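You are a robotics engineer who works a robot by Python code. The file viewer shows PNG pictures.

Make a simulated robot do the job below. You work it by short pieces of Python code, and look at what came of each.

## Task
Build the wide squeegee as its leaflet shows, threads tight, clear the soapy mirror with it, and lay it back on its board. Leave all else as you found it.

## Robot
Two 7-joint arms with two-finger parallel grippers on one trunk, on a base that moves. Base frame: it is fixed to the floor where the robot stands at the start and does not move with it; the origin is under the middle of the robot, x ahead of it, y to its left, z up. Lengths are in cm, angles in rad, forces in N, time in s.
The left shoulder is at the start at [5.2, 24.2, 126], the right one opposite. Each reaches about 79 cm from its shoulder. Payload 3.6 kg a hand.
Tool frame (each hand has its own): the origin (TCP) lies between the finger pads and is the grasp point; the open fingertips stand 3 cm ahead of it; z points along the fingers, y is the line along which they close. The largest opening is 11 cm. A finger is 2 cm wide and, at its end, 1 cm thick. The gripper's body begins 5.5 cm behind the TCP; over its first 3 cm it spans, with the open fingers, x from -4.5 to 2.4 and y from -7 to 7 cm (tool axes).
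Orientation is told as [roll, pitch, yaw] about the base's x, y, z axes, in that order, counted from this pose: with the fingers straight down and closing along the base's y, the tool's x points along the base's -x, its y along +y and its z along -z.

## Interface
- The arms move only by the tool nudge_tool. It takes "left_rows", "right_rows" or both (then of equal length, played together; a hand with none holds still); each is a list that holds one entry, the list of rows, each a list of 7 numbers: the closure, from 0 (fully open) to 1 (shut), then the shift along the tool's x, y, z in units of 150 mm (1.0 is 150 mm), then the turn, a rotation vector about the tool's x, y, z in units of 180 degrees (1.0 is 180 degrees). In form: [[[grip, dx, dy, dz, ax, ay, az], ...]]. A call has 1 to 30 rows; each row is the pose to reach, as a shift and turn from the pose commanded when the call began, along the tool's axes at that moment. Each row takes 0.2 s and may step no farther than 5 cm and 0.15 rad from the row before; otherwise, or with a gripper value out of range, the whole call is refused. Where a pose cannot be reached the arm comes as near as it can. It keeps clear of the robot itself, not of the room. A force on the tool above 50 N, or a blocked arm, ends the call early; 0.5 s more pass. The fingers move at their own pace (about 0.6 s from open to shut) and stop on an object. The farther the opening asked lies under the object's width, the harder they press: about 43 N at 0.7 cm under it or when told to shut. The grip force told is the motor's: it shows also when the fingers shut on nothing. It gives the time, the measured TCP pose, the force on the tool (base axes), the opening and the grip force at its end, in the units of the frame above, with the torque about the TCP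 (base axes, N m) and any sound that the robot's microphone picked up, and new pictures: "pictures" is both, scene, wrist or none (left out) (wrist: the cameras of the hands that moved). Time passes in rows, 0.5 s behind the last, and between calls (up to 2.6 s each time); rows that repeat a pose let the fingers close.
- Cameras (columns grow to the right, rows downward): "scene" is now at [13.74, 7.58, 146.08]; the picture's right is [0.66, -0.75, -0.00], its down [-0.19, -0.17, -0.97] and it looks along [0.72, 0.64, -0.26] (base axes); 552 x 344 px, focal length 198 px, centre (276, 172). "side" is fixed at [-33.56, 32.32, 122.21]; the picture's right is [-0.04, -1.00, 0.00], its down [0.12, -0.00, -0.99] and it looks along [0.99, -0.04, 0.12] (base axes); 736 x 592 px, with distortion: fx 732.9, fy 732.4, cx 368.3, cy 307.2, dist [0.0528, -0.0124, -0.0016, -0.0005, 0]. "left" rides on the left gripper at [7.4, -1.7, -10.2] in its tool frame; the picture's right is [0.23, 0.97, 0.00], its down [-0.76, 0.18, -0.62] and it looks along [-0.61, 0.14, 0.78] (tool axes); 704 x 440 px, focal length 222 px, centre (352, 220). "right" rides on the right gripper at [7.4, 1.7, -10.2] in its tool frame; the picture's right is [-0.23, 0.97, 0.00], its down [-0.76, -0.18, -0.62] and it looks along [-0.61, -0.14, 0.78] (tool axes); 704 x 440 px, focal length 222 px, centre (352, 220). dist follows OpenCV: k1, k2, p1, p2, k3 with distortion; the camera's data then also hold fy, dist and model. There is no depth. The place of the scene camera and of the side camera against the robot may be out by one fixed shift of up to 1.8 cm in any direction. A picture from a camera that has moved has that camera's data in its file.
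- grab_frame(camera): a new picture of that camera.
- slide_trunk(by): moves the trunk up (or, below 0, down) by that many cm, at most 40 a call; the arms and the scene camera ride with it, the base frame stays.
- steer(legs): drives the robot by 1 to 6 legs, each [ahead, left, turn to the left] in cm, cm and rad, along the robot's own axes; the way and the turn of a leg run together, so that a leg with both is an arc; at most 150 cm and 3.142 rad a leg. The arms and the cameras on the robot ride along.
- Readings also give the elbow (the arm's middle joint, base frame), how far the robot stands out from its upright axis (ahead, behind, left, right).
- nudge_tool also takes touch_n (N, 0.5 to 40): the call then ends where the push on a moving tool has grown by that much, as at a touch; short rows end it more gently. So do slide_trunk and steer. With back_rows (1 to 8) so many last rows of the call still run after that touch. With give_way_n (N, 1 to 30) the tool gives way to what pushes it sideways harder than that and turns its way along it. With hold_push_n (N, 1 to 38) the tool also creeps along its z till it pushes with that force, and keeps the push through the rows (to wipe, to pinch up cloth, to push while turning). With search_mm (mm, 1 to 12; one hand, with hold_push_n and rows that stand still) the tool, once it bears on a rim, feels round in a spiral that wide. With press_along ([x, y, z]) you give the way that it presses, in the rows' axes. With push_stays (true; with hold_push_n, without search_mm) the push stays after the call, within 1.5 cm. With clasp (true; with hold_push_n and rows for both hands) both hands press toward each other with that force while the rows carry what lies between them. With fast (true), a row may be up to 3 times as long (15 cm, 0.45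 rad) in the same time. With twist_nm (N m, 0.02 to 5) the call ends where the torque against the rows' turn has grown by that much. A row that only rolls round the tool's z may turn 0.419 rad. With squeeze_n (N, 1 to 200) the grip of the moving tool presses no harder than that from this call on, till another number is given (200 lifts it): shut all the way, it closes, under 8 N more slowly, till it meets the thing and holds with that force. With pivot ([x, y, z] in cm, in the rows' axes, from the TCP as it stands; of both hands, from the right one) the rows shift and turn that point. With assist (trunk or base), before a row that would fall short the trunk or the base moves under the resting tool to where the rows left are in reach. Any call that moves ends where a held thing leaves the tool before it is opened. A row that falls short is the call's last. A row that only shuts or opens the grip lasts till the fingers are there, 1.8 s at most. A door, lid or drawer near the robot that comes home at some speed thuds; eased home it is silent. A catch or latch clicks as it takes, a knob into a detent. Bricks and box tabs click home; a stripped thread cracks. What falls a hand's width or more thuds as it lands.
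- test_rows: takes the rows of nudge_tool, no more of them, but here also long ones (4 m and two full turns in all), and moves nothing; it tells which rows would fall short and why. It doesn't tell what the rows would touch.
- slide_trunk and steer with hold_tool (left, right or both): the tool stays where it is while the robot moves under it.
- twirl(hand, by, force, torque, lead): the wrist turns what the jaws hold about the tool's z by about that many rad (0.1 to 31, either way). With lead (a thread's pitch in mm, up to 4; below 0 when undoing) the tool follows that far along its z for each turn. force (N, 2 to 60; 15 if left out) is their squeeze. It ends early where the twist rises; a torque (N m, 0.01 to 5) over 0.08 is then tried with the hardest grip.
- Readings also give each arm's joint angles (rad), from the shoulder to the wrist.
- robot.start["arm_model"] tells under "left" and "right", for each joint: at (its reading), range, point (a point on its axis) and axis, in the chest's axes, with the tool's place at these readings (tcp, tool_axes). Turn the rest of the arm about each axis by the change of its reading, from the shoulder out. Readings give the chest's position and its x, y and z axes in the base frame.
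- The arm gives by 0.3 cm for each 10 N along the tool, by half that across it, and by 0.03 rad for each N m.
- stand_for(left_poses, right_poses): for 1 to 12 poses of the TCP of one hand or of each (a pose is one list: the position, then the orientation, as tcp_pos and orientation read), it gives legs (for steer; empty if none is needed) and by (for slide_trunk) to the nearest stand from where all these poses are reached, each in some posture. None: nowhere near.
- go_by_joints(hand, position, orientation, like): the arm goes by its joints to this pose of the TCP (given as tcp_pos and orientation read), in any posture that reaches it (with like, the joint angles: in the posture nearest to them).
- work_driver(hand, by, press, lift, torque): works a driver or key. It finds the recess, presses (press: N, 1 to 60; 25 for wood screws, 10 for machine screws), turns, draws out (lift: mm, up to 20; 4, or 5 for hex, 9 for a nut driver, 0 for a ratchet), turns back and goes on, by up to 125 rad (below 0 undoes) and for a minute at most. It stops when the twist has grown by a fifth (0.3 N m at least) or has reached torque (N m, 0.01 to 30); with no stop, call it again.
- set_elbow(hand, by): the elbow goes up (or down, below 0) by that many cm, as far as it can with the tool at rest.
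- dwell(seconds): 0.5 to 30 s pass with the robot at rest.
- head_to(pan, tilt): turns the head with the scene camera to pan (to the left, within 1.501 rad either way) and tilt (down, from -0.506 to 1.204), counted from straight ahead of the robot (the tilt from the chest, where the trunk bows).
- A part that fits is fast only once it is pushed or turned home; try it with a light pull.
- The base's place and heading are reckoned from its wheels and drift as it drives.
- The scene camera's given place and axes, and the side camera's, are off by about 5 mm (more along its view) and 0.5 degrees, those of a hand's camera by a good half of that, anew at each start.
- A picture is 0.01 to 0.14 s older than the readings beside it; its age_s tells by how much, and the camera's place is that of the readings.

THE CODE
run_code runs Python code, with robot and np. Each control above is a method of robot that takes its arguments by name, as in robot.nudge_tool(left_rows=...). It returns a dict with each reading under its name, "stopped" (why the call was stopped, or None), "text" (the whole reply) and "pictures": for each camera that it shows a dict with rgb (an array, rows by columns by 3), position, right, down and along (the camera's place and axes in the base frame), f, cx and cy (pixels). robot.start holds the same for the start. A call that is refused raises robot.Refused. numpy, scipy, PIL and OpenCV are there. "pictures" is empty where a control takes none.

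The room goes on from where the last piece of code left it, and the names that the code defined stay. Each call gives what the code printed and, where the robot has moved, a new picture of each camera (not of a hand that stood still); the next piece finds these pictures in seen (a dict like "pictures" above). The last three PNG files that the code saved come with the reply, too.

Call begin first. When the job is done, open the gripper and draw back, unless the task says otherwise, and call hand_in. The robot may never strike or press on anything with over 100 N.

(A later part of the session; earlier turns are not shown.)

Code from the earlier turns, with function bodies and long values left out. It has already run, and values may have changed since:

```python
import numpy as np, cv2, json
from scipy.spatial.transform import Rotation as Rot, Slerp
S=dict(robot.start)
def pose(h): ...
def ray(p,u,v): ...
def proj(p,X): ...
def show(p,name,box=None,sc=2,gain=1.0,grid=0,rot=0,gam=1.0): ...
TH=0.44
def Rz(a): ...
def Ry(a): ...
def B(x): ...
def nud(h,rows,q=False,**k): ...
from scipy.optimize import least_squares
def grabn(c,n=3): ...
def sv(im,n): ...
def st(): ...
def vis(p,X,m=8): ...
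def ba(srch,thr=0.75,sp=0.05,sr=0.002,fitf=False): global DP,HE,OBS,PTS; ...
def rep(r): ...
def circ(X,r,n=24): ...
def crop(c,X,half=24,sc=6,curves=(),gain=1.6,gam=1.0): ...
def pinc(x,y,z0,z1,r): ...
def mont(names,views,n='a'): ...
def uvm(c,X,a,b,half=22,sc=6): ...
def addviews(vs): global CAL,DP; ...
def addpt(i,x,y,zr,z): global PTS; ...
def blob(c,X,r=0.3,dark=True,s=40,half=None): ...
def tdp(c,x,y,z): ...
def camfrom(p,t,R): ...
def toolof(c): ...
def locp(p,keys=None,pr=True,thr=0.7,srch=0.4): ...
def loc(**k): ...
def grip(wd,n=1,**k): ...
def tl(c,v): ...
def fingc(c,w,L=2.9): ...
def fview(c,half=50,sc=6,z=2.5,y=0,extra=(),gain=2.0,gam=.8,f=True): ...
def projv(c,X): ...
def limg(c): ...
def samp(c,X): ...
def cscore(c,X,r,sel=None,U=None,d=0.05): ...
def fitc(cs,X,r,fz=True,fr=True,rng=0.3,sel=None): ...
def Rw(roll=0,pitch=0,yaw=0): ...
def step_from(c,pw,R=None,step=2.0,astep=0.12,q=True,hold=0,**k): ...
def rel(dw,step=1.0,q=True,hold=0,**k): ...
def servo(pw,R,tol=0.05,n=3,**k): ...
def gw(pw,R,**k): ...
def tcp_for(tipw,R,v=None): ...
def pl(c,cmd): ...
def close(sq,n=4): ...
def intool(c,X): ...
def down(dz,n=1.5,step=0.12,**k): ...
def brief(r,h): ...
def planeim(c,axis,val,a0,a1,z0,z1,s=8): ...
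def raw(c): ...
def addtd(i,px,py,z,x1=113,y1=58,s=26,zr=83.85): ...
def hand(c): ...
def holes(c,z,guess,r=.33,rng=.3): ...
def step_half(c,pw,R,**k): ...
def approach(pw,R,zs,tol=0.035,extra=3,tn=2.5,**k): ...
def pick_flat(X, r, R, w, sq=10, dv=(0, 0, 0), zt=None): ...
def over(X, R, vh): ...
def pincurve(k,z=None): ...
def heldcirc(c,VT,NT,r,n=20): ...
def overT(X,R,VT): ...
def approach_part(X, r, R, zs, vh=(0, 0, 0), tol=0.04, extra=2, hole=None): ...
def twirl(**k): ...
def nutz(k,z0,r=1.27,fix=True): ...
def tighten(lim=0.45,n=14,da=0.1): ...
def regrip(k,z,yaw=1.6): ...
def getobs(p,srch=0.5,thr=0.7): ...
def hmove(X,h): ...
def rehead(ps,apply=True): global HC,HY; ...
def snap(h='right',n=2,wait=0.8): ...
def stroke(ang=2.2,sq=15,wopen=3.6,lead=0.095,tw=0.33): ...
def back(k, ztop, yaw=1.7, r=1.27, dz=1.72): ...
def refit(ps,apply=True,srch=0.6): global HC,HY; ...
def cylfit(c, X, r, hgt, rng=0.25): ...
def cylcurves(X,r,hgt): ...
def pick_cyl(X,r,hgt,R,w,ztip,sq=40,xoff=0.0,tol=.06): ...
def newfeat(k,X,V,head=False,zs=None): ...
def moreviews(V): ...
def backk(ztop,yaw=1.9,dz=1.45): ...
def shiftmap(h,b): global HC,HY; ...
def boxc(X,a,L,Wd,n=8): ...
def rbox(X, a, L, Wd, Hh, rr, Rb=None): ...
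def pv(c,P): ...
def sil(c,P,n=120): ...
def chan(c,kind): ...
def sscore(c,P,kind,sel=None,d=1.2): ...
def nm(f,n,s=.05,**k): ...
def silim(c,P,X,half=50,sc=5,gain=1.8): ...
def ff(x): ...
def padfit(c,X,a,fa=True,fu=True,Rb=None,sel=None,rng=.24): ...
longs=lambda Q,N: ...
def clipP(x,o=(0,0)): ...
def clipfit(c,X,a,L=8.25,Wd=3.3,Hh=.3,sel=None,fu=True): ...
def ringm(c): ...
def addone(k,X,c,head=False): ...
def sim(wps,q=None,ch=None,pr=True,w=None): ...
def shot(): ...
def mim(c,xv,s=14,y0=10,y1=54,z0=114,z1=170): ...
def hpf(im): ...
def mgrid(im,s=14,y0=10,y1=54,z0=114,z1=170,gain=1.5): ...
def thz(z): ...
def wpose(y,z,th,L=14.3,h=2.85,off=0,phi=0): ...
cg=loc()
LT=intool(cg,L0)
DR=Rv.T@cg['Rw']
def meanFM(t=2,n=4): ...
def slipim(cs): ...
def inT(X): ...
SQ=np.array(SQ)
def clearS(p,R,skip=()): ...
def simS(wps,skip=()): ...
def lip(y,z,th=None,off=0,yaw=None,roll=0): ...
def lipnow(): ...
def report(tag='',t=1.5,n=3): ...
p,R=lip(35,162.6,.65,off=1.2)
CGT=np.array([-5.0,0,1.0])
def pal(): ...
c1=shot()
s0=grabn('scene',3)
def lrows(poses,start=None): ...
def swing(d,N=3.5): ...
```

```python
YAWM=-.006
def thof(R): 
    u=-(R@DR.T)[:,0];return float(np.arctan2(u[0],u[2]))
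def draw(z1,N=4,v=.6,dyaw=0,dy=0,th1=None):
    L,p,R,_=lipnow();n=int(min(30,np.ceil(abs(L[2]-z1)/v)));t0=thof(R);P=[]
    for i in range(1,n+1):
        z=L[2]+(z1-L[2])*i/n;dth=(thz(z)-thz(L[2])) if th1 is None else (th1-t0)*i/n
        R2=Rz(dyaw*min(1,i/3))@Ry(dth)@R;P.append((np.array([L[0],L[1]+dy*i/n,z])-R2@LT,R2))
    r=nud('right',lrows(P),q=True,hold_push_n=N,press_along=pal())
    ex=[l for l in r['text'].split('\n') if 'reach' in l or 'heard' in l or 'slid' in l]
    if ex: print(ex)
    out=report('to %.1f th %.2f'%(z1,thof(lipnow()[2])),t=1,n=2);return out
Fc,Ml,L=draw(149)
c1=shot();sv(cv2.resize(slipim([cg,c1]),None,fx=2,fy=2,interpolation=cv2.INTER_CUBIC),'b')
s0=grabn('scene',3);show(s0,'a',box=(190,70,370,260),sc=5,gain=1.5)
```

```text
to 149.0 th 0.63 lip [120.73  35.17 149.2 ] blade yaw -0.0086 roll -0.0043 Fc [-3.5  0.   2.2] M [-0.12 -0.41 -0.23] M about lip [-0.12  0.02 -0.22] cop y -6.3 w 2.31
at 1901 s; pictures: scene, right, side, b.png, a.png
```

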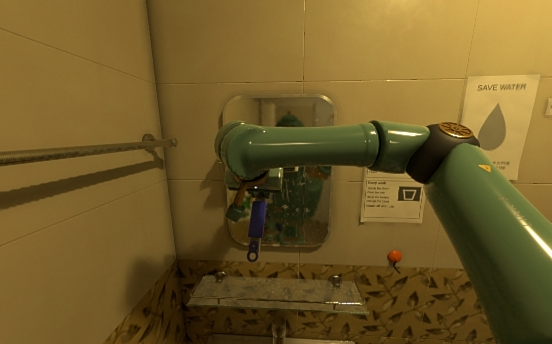

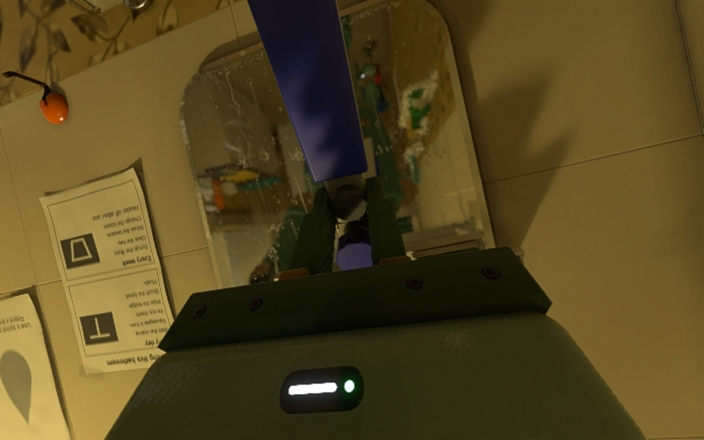

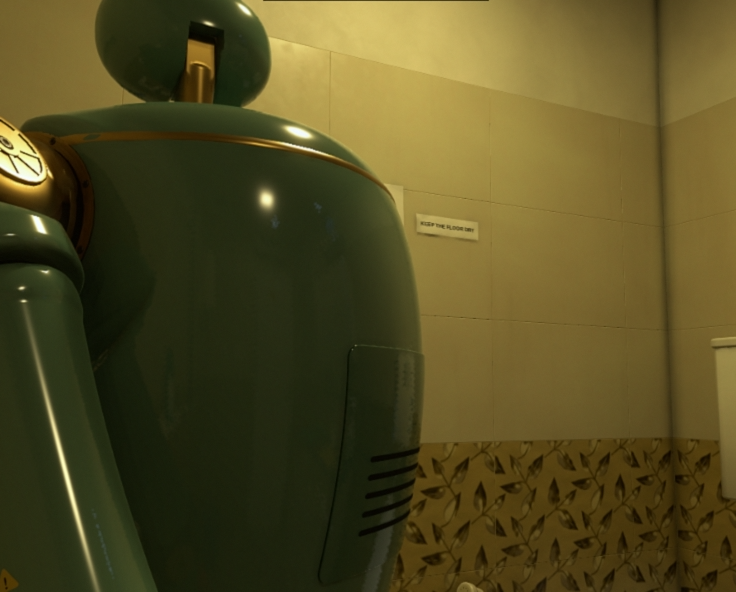

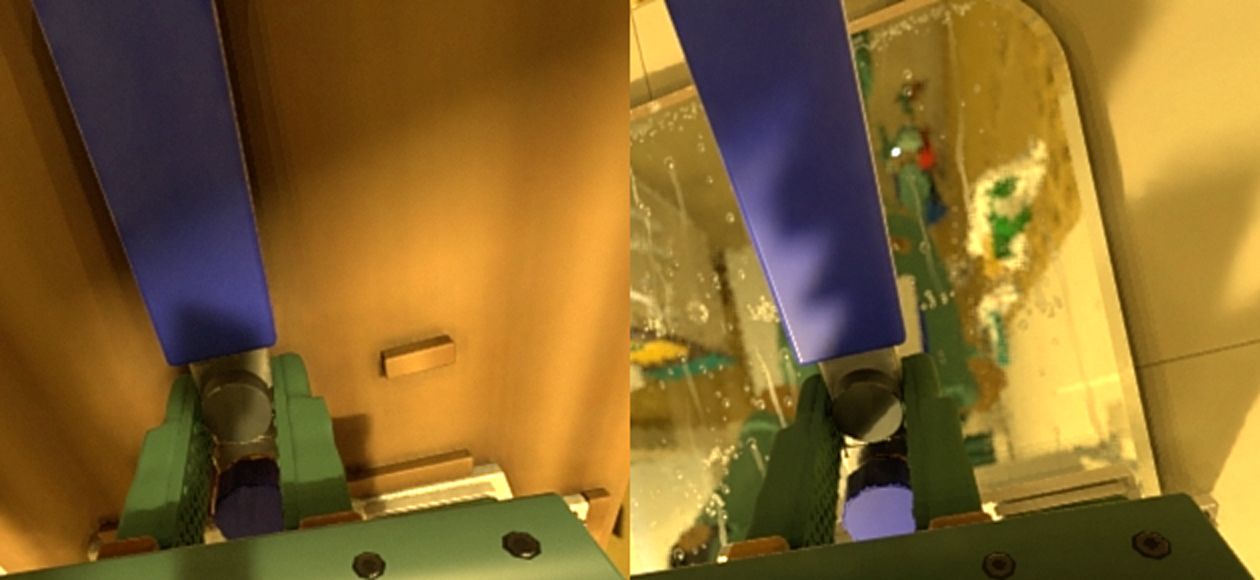

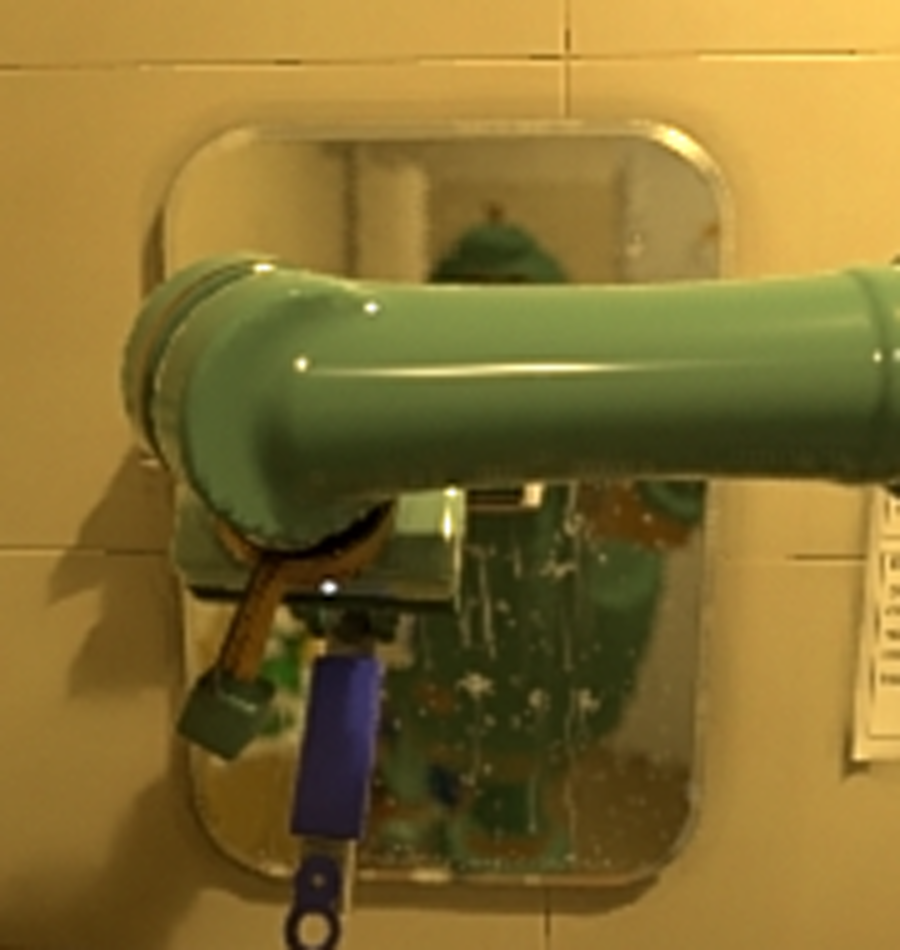

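```python
LT0,DR0,SQ0,CG0=LT.copy(),DR.copy(),SQ.copy(),CGT.copy();PC=np.array([0,0,2.0])
def rotT(V,d): return (np.array(V)-PC)@Ry(d).T+PC
CLT=np.array([[x,y,z] for x in np.linspace(2.35,10.0,30) for y,z in((-1.62,0.98),(1.62,0.98))])
def clipedges(c):
    # image columns of the clip's two long edges, row by row
    G=chan(c,'b');rows=np.arange(4,165,4);out=[]
    for v in rows:
        g=G[v-1:v+2].mean(0);d=np.gradient(g);e=[]
        for x0,sg in ((246+v*(313-246)/180,1),(337+v*(367-337)/172,-1)):
            xs=np.arange(int(x0)-9,int(x0)+10);w=np.clip(sg*d[xs],0,None)**3;e.append((w*xs).sum()/max(w.sum(),1e-12))
        out.append(e)
    return rows,np.array(out)
def modeledges(c,d,rows):
    out=[]
    for sgn in (0,1):
        U=np.array([proj(c,B(tl(c,v))) for v in rotT(CLT[sgn::2],d)]);o=np.argsort(U[:,1]);out.append(np.interp(rows,U[o,1],U[o,0]))
    return np.array(out).T
rows,E0=clipedges(cg)
def slipof(c):
    _,E=clipedges(c);dW=(E[:,1]-E[:,0])-(E0[:,1]-E0[:,0]);M0_=modeledges(c,0,rows);M1_=modeledges(c,.05,rows)
    J=((M1_[:,1]-M1_[:,0])-(M0_[:,1]-M0_[:,0]))/.05;A=np.c_[J,np.ones(len(J))]
    x=least_squares(lambda x:np.r_[A@x-dW,x[1]*2],[0,0],loss='soft_l1',f_scale=.3).x;return x[0],x[1]
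print(slipof(c1),modeledges(cg,0,rows)[[0,-1]].round(1),E0[[0,-1]].round(1))
def setslip(d):
    global LT,DR,SQ,CGT,SLIP
    SLIP=d;LT=rotT(LT0,d);SQ=rotT(SQ0,d);CGT=rotT(CG0,d);DR=DR0@Ry(d).T
for d in (-.03,-.02,0,.02):
    setslip(d);print(d,lipnow()[0].round(2),round(thof(lipnow()[2]),3))
setslip(0)
```

```text
(np.float64(-0.07321948650427508), np.float64(0.9346884022070057)) [[247.1 334.8]
 [307.6 367.5]] [[246.3 337.3]
 [306.7 366.9]]
-0.03 [120.42  35.17 149.45] 0.608
-0.02 [120.52  35.17 149.36] 0.618
0 [120.73  35.17 149.19] 0.638
0.02 [120.94  35.16 149.02] 0.658
at 1901 s; pictures: none, as the robot has not moved
```

```python
XC=120.47
def reslip(g=1.0):
    d0=SLIP;x0=lipnow()[0][0];setslip(d0-.01);x1=lipnow()[0][0];d=d0+g*(XC-x0)/(x1-x0)*-.01;setslip(d);print('  slip %.3f th %.3f'%(d,thof(lipnow()[2])),'shelf',clearS(*lipnow()[1:3],skip=('wallF','wallF2')))
SLIP=0;reslip()
def cop(Fc,Ml): return 100*Ml[2]/max(1,-Fc[0])
for z1,t1 in ((141,.68),(133,.72)):
    Fc,Ml,L=draw(z1,N=3.3,dyaw=float(np.clip(cop(Fc,Ml)*.0007,-.006,.006)),th1=t1);reslip()
c1=shot();sv(cv2.resize(slipim([cg,c1]),None,fx=2,fy=2,interpolation=cv2.INTER_CUBIC),'b')
s0=grabn('scene',3);show(s0,'a',box=(190,70,390,330),sc=4,gain=1.5)
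```

```text
slip -0.025 th 0.612 shelf (9.6, 'rail')
to 141.0 th 0.68 lip [120.54  35.3  140.76] blade yaw -0.0128 roll -0.0040 Fc [-3.   0.   1.5] M [-0.13 -0.33 -0.22] M about lip [-0.13 -0.03 -0.21] cop y -7.0 w 2.31
  slip -0.032 th 0.675 shelf (11.8, 'glass')
to 133.0 th 0.72 lip [120.68  35.1  133.09] blade yaw -0.0196 roll -0.0044 Fc [-2.5  0.   1.2] M [-0.14 -0.23 -0.24] M about lip [-0.14 -0.01 -0.23] cop y -9.0 w 2.31
  slip -0.054 th 0.697 shelf (7.5, 'glass')
at 1910 s; pictures: scene, right, side, b.png, a.png
```

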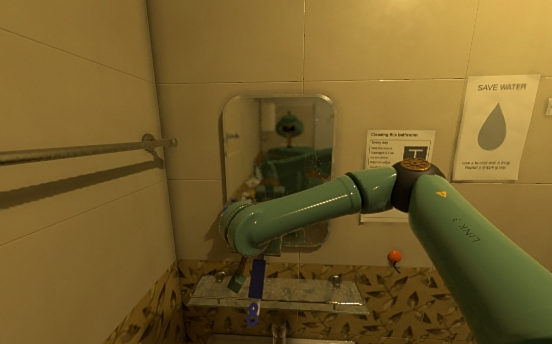

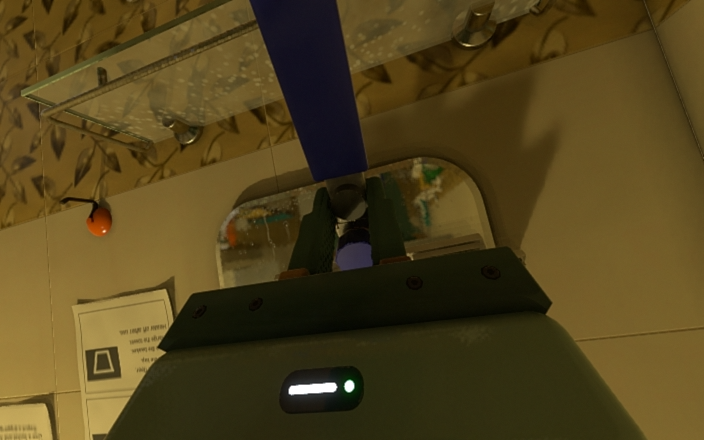

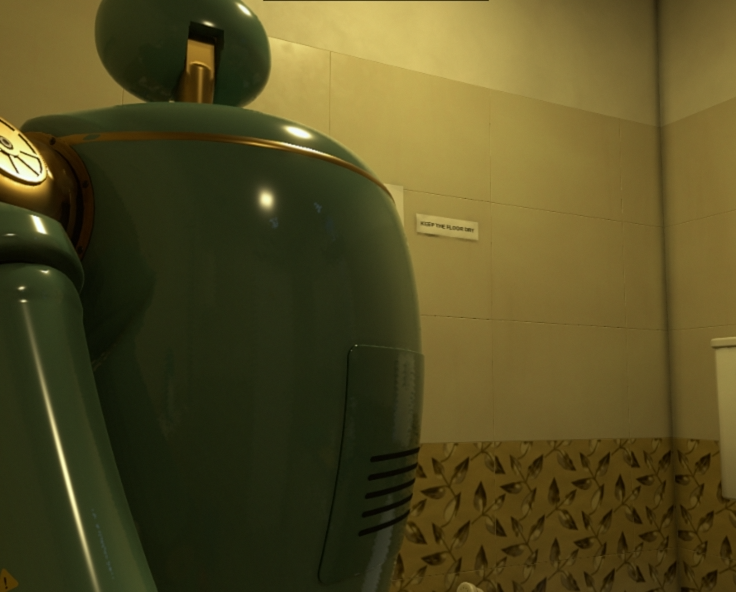

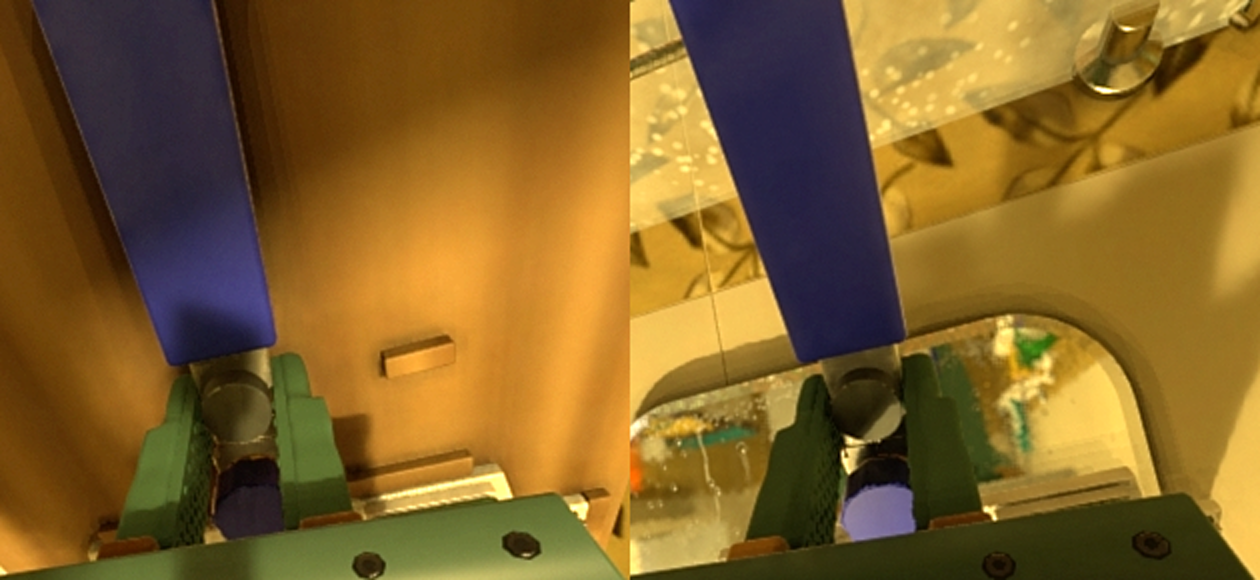

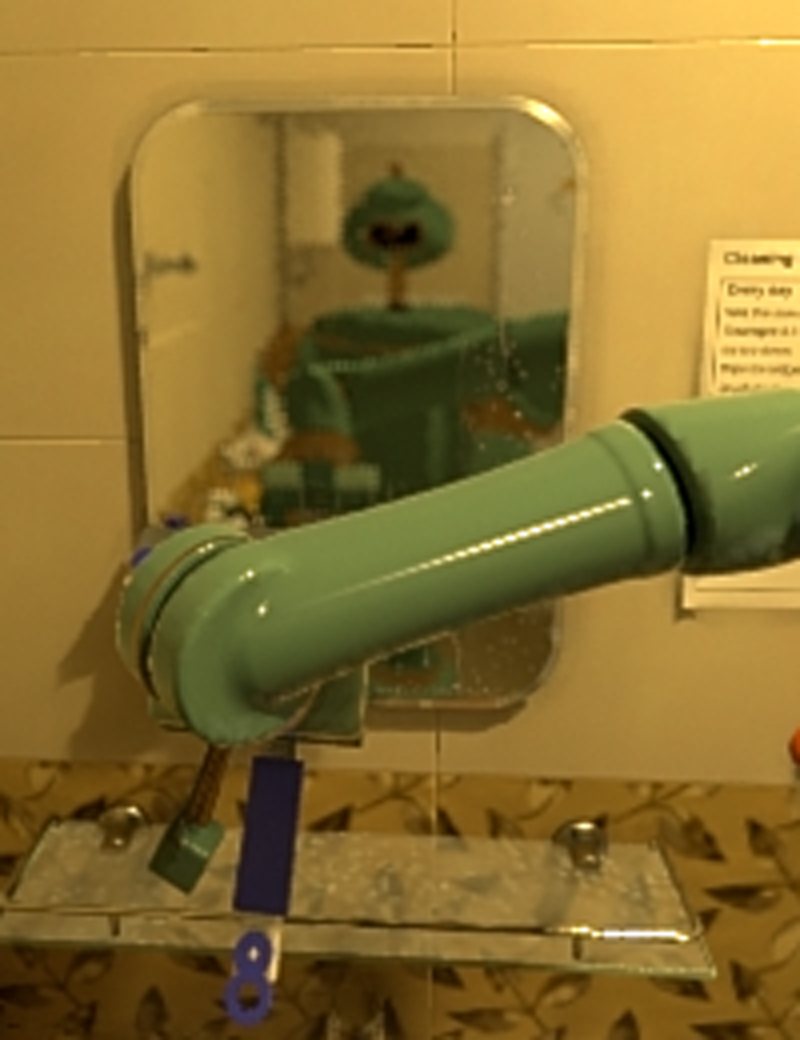

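```python
Fc,Ml,L=swing(-.008,N=3.3)
for z1,t1 in ((127,.85),(122.5,.93)):
    Fc,Ml,L=draw(z1,N=3.3,v=.4,dyaw=float(np.clip(cop(Fc,Ml)*.0007,-.006,.006)),th1=t1);reslip()
c1=shot();show(c1,'b',sc=1.8,gain=1.8,rot=2)
s0=grabn('scene',3);show(s0,'a',box=(170,90,400,340),sc=4,gain=1.5)
```

```text
swing -0.008 lip [120.5   35.16 133.22] blade yaw -0.0214 roll -0.0047 Fc [-2.1 -0.4 -0.1] M [ 0.04 -0.04 -0.02] M about lip [-0.01  0.02  0.04] cop y 1.9 w 2.31
to 127.0 th 0.85 lip [120.89  35.33 126.95] blade yaw -0.0219 roll -0.0103 Fc [-3.2 -0.1  1.1] M [-0.   -0.26  0.01] M about lip [-0.02 -0.05  0.04] cop y 1.2 w 2.31
  slip -0.104 th 0.795 shelf (5.8, 'glass')
to 122.5 th 0.93 lip [120.72  35.23 122.61] blade yaw -0.0220 roll -0.0121 Fc [-3.3  0.6  0.9] M [-0.03 -0.16 -0.03] M about lip [-0.01  0.   -0.09] cop y -2.6 w 2.31
  slip -0.136 th 0.899 shelf (4.4, 'glass')
at 1923 s; pictures: scene, right, side, b.png, a.png
```

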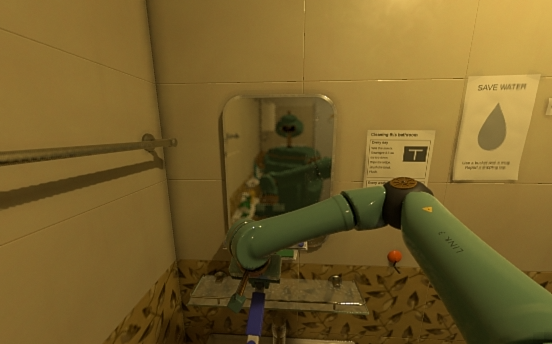

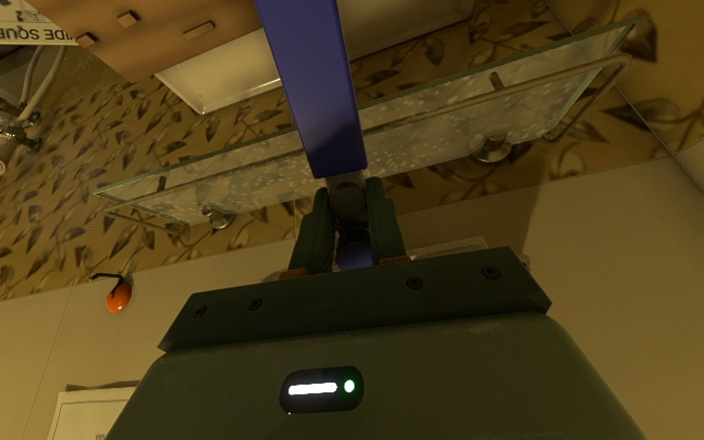

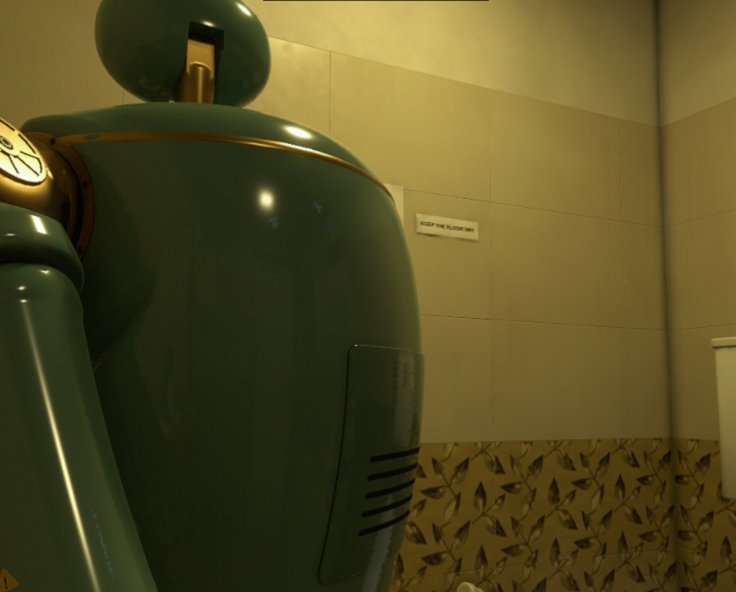

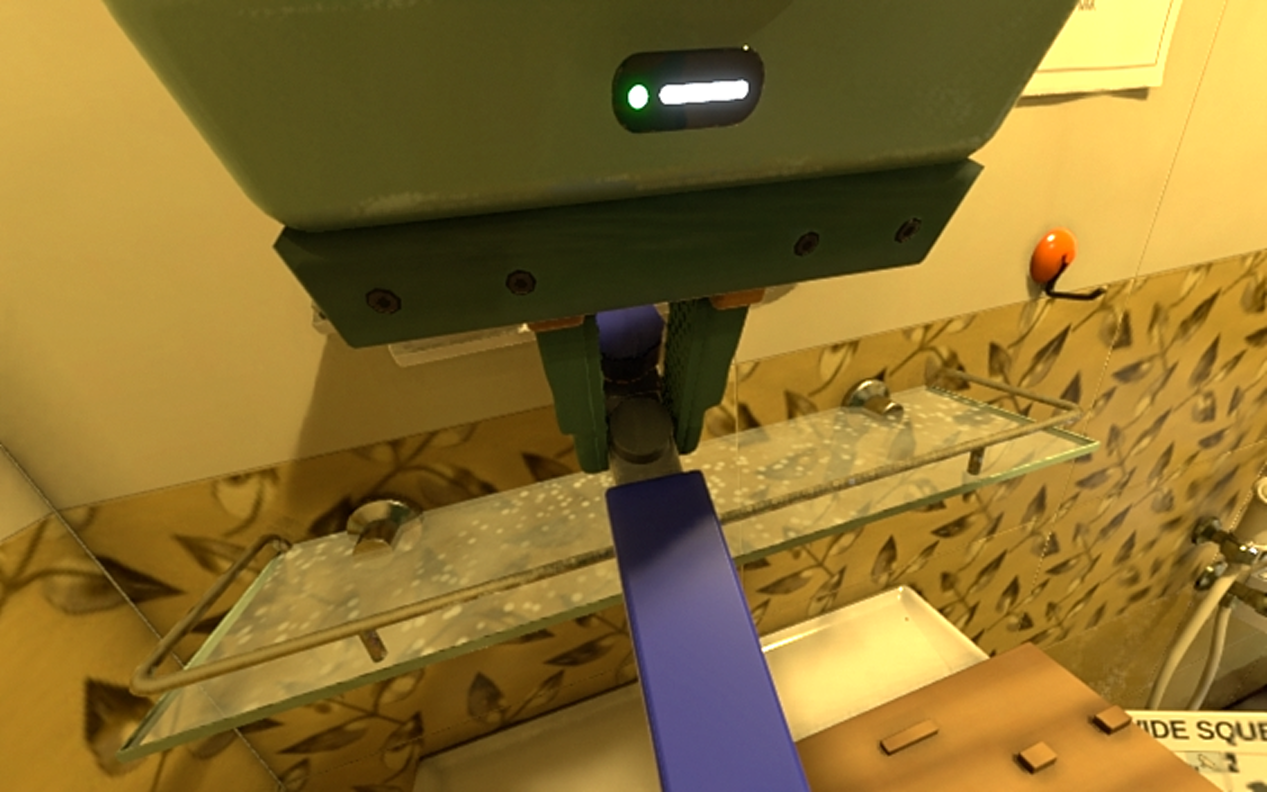

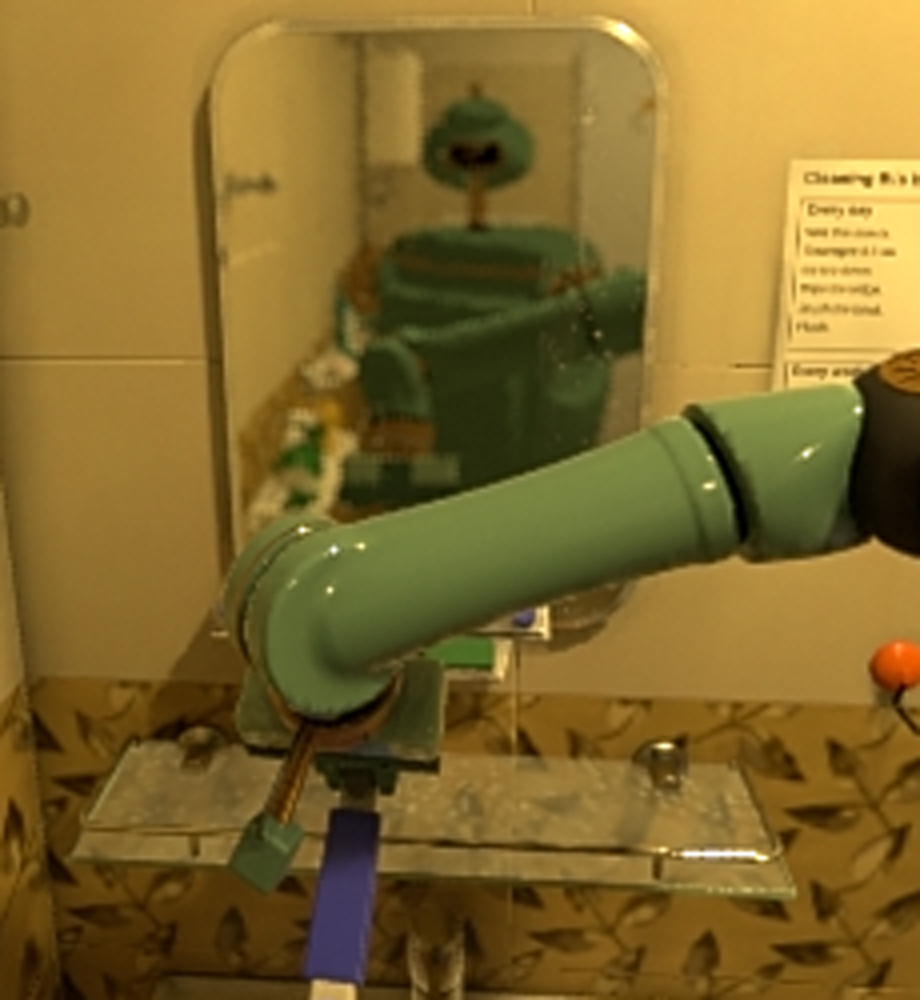

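```python
def tpt(c,u,v,z):
    h=hand(c);o,d=ray(h,u,v);o=Rz(-TH)@o;d=Rz(-TH)@d;X=o+d*(-z-o[2])/d[2];return np.array([-X[0],X[1],-X[2]])
def zoom(c,u,v,pts=(),half=16,sc=10,gain=2.5):
    M=np.array([[sc,0,-(u-half)*sc],[0,sc,-(v-half)*sc]],float);im=np.clip(cv2.warpAffine(c['rgb'],M,(2*half*sc,2*half*sc),flags=cv2.INTER_CUBIC)*gain,0,255).astype('u1')
    for P,col in pts:
        for x in P: q=M@np.r_[proj(c,B(tl(c,x))),1];cv2.circle(im,(int(round(q[0])),int(round(q[1]))),2,col,-1)
    return im
FP=np.array([tpt(cg,313.3,181.5,1.05),tpt(cg,367,171.5,1.05),tpt(cg,247.5,5,1.05),tpt(cg,337.7,5,1.05),tpt(cg,478.5,232.3,2.1),tpt(cg,483,242,2.1)]);print(FP.round(2))
cen=[(315,178),(366,170),(252,12),(337,12),(481,238)]
top=np.hstack([zoom(cg,u,v,[(FP,(255,0,0))],14,9) for u,v in cen])
bot=np.hstack([zoom(c1,u,v,[(rotT(FP,-.136),(255,0,0)),(rotT(FP,-.085),(0,255,0))],14,9,3) for u,v in cen])
sv(np.vstack([top,bot]),'a')
```

```text
[[ 2.32 -1.7   1.05]
 [ 2.23  1.51  1.05]
 [10.03 -1.62  1.05]
 [ 9.24  1.72  1.05]
 [-5.19  8.79  2.1 ]
 [-6.34  9.25  2.1 ]]
at 1923 s; pictures: a.png
```

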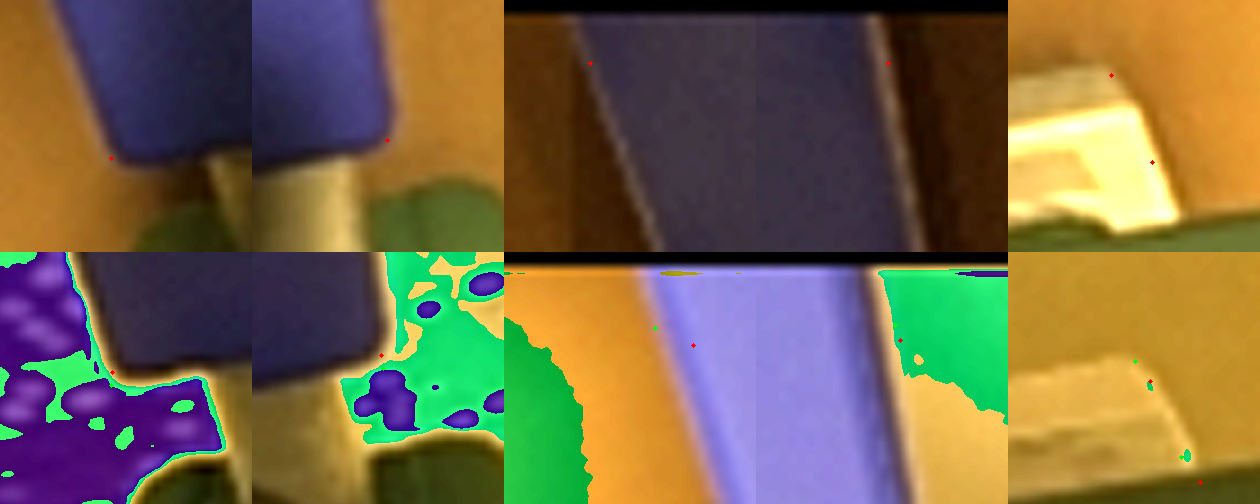

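```python
setslip(-.088);print(lipnow()[0],thof(lipnow()[2]),clearS(*lipnow()[1:3],skip=('wallF','wallF2')))
for z1 in (121.0,120.2,119.6):
    x0=lipnow()[0][0]
    Fc,Ml,L=draw(z1,N=3.0,v=.25,th1=.97);print('   shelf',clearS(*lipnow()[1:3],skip=('wallF','wallF2')))
    if L[0]-x0>.45: print('dropped off the edge?');break
s0=grabn('scene',3);show(s0,'a',box=(200,180,360,300),sc=6,gain=1.5)
```

```text
[120.841  35.218 122.379] 0.950827968832028 (4.5, 'glass')
to 121.0 th 0.97 lip [120.91  35.21 120.98] blade yaw -0.0218 roll -0.0147 Fc [-2.3  0.   0.3] M [-0.03  0.   -0.04] M about lip [-0.04  0.02 -0.04] cop y -1.8 w 2.31
   shelf (3.6, 'glass')
to 120.2 th 0.97 lip [120.87  35.34 120.38] blade yaw -0.0208 roll -0.0164 Fc [-3.3  0.1  1. ] M [-0.01 -0.14  0.01] M about lip [-0.01  0.02  0.01] cop y 0.4 w 2.31
   shelf (3.1, 'glass')
to 119.6 th 0.98 lip [121.    35.31 119.3 ] blade yaw -0.0172 roll -0.0114 Fc [-2.4  0.4  0.3] M [-0.04  0.01  0.08] M about lip [-0.02  0.02  0.03] cop y 1.3 w 2.31
   shelf (2.4, 'glass')
at 1930 s; pictures: scene, right, side, a.png
```

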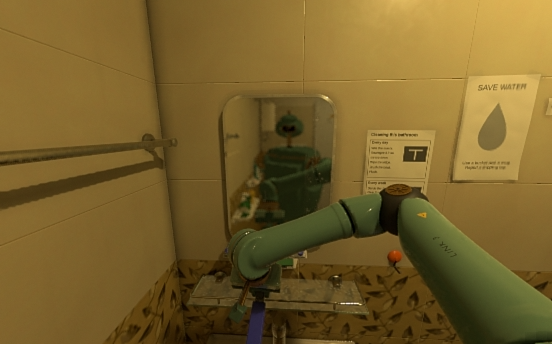

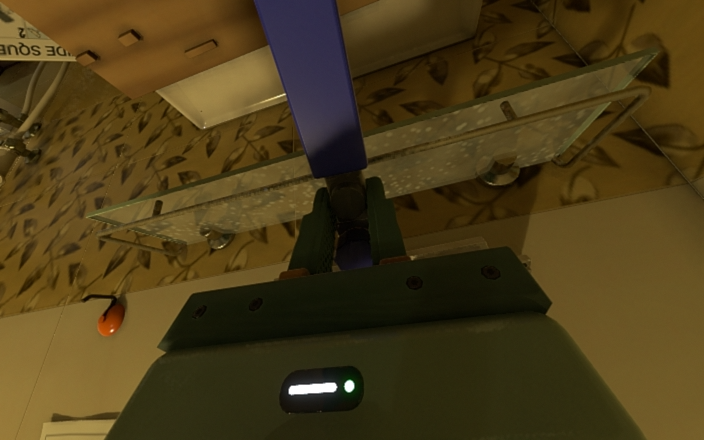

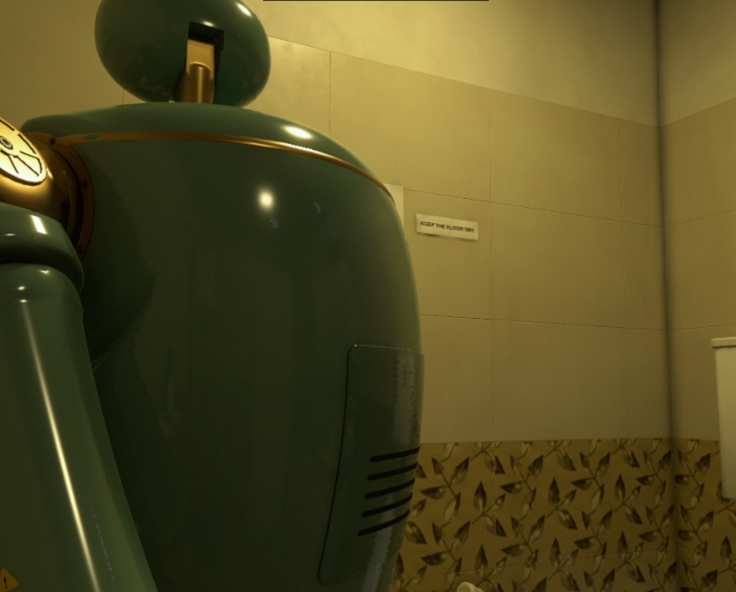

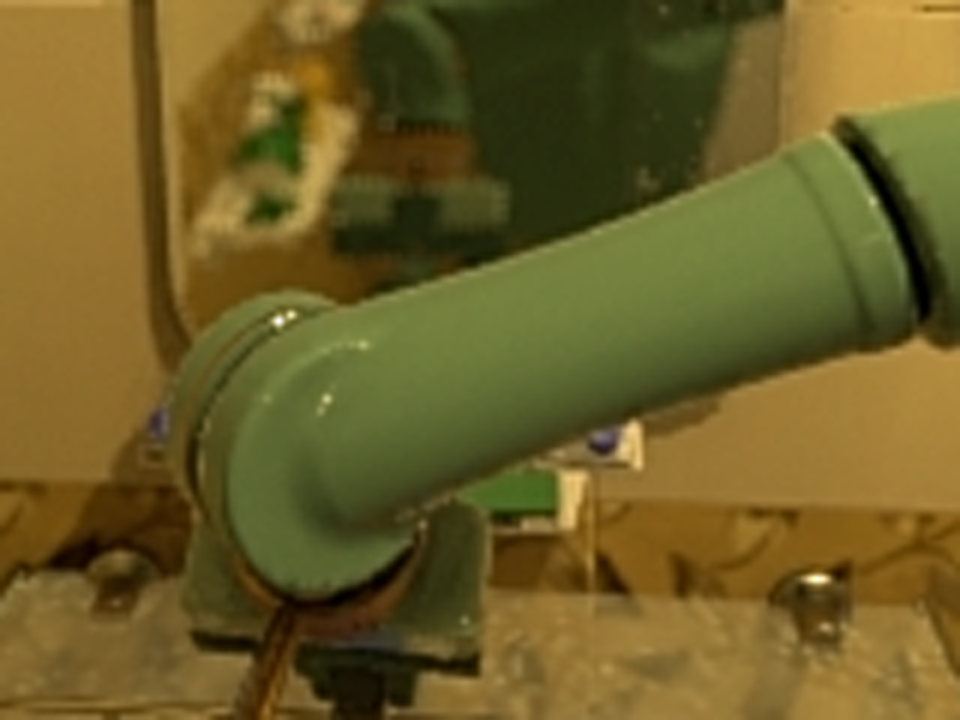

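```python
r=rel([-3.5,0,1.5],step=.5);YAWM=-.019
wps=[lip(33,128,.9,off=5),lip(29,145,.72,off=5),lip(27.7,162.5,.7,off=3)]
o=sim(wps,w=2.4);simS(wps)
gw(*wps[0],step=2,astep=.09);gw(*wps[1],step=2,astep=.09);cA=shot()
gw(*wps[2],step=2,astep=.09);cB_=shot();s0=grabn('scene',4);st()
sv(np.hstack([mgrid(mim(x,120.4)[0]) for x in (cA,cB_)]),'b')
show(s0,'a',box=(190,70,370,260),sc=5,gain=1.5)
```

```text
[103.2  33.4 121.8] clr (13.3, 'fing', 'glass') err 0.00 mg 0.35 [ 2.2   0.89 -2.12  2.17  1.85 -1.84  2.6 ] elb [ 98.   6. 144.]
[104.5  29.4 136.7] clr (14.6, 'fing', 'wallF') err 0.00 mg 0.37 [ 2.57  0.96 -2.09  2.15  2.13 -2.11  2.51] elb [ 94.   1. 149.]
[106.7  28.1 154. ] clr (12.4, 'fing', 'wallF') err 0.00 mg 0.21 [ 2.76  0.79 -2.    1.64  2.41 -2.32  2.2 ] elb [ 91.   2. 155.]
  squeegee [103.2  33.4 121.8] (3.0, 'wallF')
  squeegee [104.5  29.4 136.7] (4.7, 'wallF')
  squeegee [106.7  28.1 154. ] (2.8, 'wallF')
tcp [106.56  28.05 153.75] [ 0.053 -0.78  -0.094] F [ 0.7   0.78 -3.6 ] w 2.31 elb [ 90.77   2.15 155.25] q [ 2.78  0.79 -2.02  1.66  2.4  -2.3   2.2 ] (12.5, 'fing', 'wallF')
at 1939 s; pictures: scene, right, side, b.png, a.png
```

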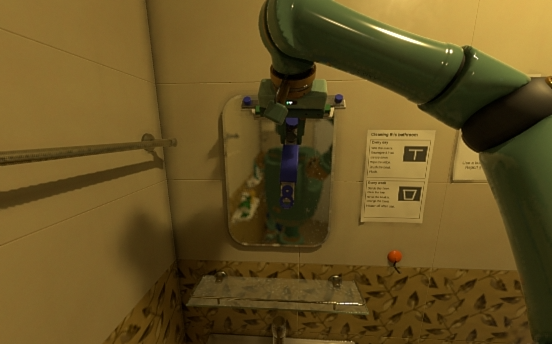

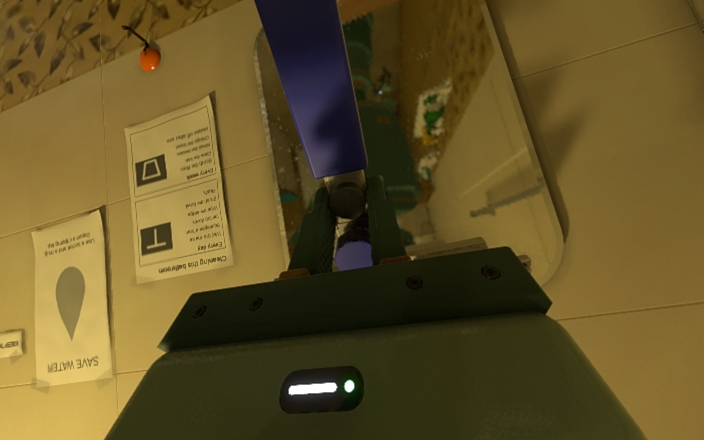

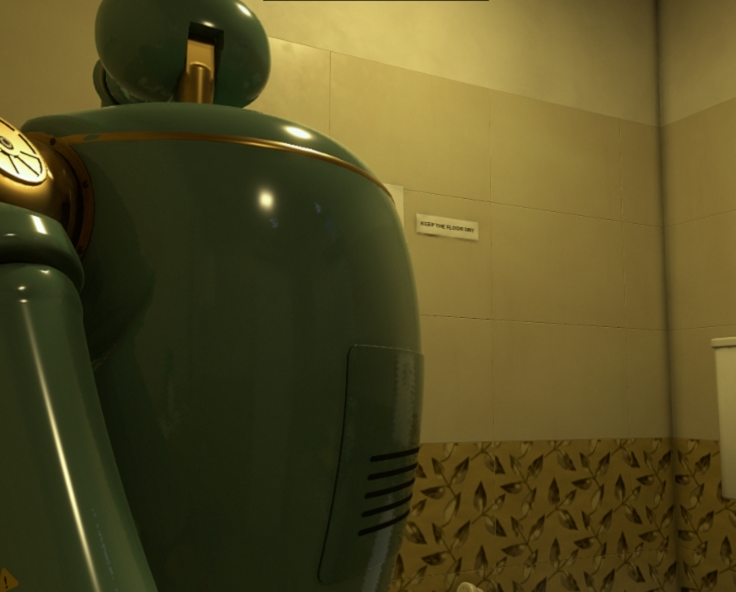

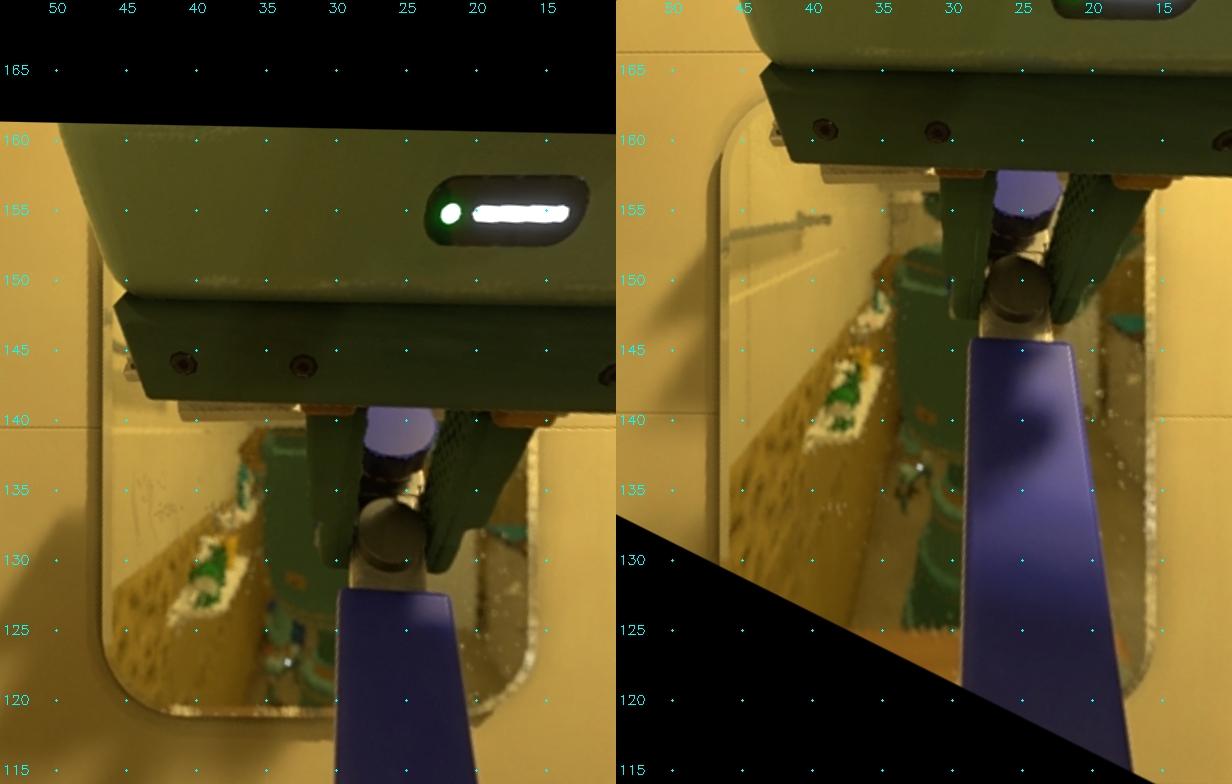

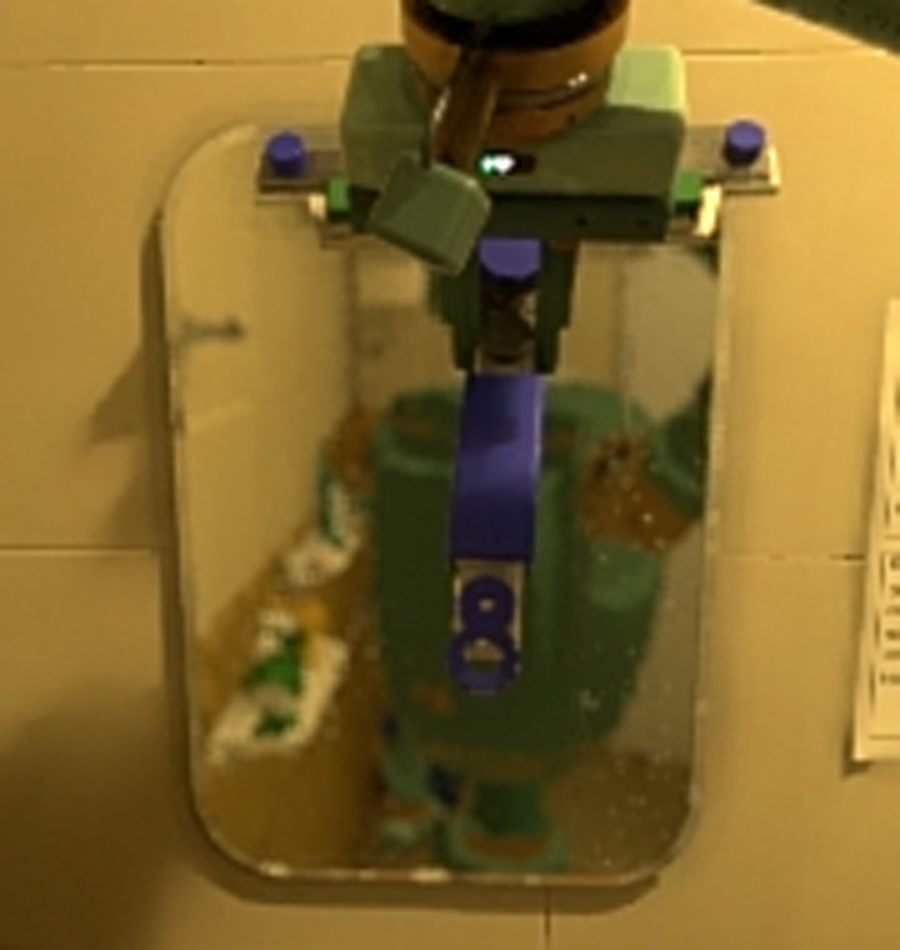

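```python
def seton(y,z,th=.7,N=3.3):
    p,R=lip(y,z,th,off=1.2);gw(p,R,step=1.5);gw(p,R)
    r=rel([2.2,0,0],step=.1,touch_n=2)
    r=nud('right',[[1,0,0,0,0,0,0]]*8,q=True,hold_push_n=N,press_along=pal());Fc,Ml,L=report('press')
    for i in range(5):
        k=cop(Fc,Ml)
        if abs(k)<3.5: break
        Fc,Ml,L=swing(float(np.clip(k*.0008,-.007,.007)),N)
    return Fc,Ml,L
Fc,Ml,L=seton(27.6,162.6)
for z1,t1 in ((156,.70),(149,.70),(142,.72)):
    Fc,Ml,L=draw(z1,N=3.3,v=.5,dyaw=float(np.clip(cop(Fc,Ml)*.0008,-.007,.007)),th1=t1)
c1=shot();sv(cv2.resize(slipim([cg,c1]),None,fx=2,fy=2,interpolation=cv2.INTER_CUBIC),'b')
```

```text
right W [109.92  28.15 154.33] ori [ 0.053 -0.782 -0.094] F [-0.5   0.35 -3.6 ] M [0.02 0.09 0.09] w 2.31 elb [ 92.   3. 154.] ["stopped in row 17 (right hand): the force on the tool changed by as much as was asked; the commanded pose now lies on the row's line, as far along as the tool got"]
press lip [120.82  27.8  162.87] blade yaw -0.0144 roll 0.0001 Fc [-3.4 -0.7 -0.9] M [ 0.01 -0.06  0.21] M about lip [-0.07  0.02  0.3 ] cop y 8.8 w 2.31
swing 0.007 lip [120.78  27.7  162.88] blade yaw -0.0088 roll -0.0014 Fc [-3.9 -0.9 -2.1] M [-0.04  0.02  0.16] M about lip [-0.14  0.01  0.27] cop y 6.8 w 2.31
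swing 0.005 lip [120.81  27.61 162.88] blade yaw -0.0057 roll 0.0057 Fc [-4.3 -0.1 -1.1] M [-0.   -0.09 -0.02] M about lip [-0.02  0.04  0.  ] cop y 0.0 w 2.31
to 156.0 th 0.70 lip [120.83  27.61 156.01] blade yaw -0.0093 roll 0.0025 Fc [-2.3 -0.3  1.1] M [-0.06 -0.18 -0.18] M about lip [-0.09  0.01 -0.15] cop y -6.4 w 2.31
to 149.0 th 0.70 lip [120.97  27.59 149.01] blade yaw -0.0114 roll 0.0007 Fc [-1.8 -0.2  1.2] M [-0.04 -0.16 -0.04] M about lip [-0.06 -0.   -0.01] cop y -0.7 w 2.31
to 142.0 th 0.71 lip [120.95  27.69 141.95] blade yaw -0.0135 roll -0.0005 Fc [-2.5  0.1  0.8] M [-0.02 -0.15  0.  ] M about lip [-0.02  0.02  0.  ] cop y 0.1 w 2.31
at 1968 s; pictures: scene, right, side, b.png
```

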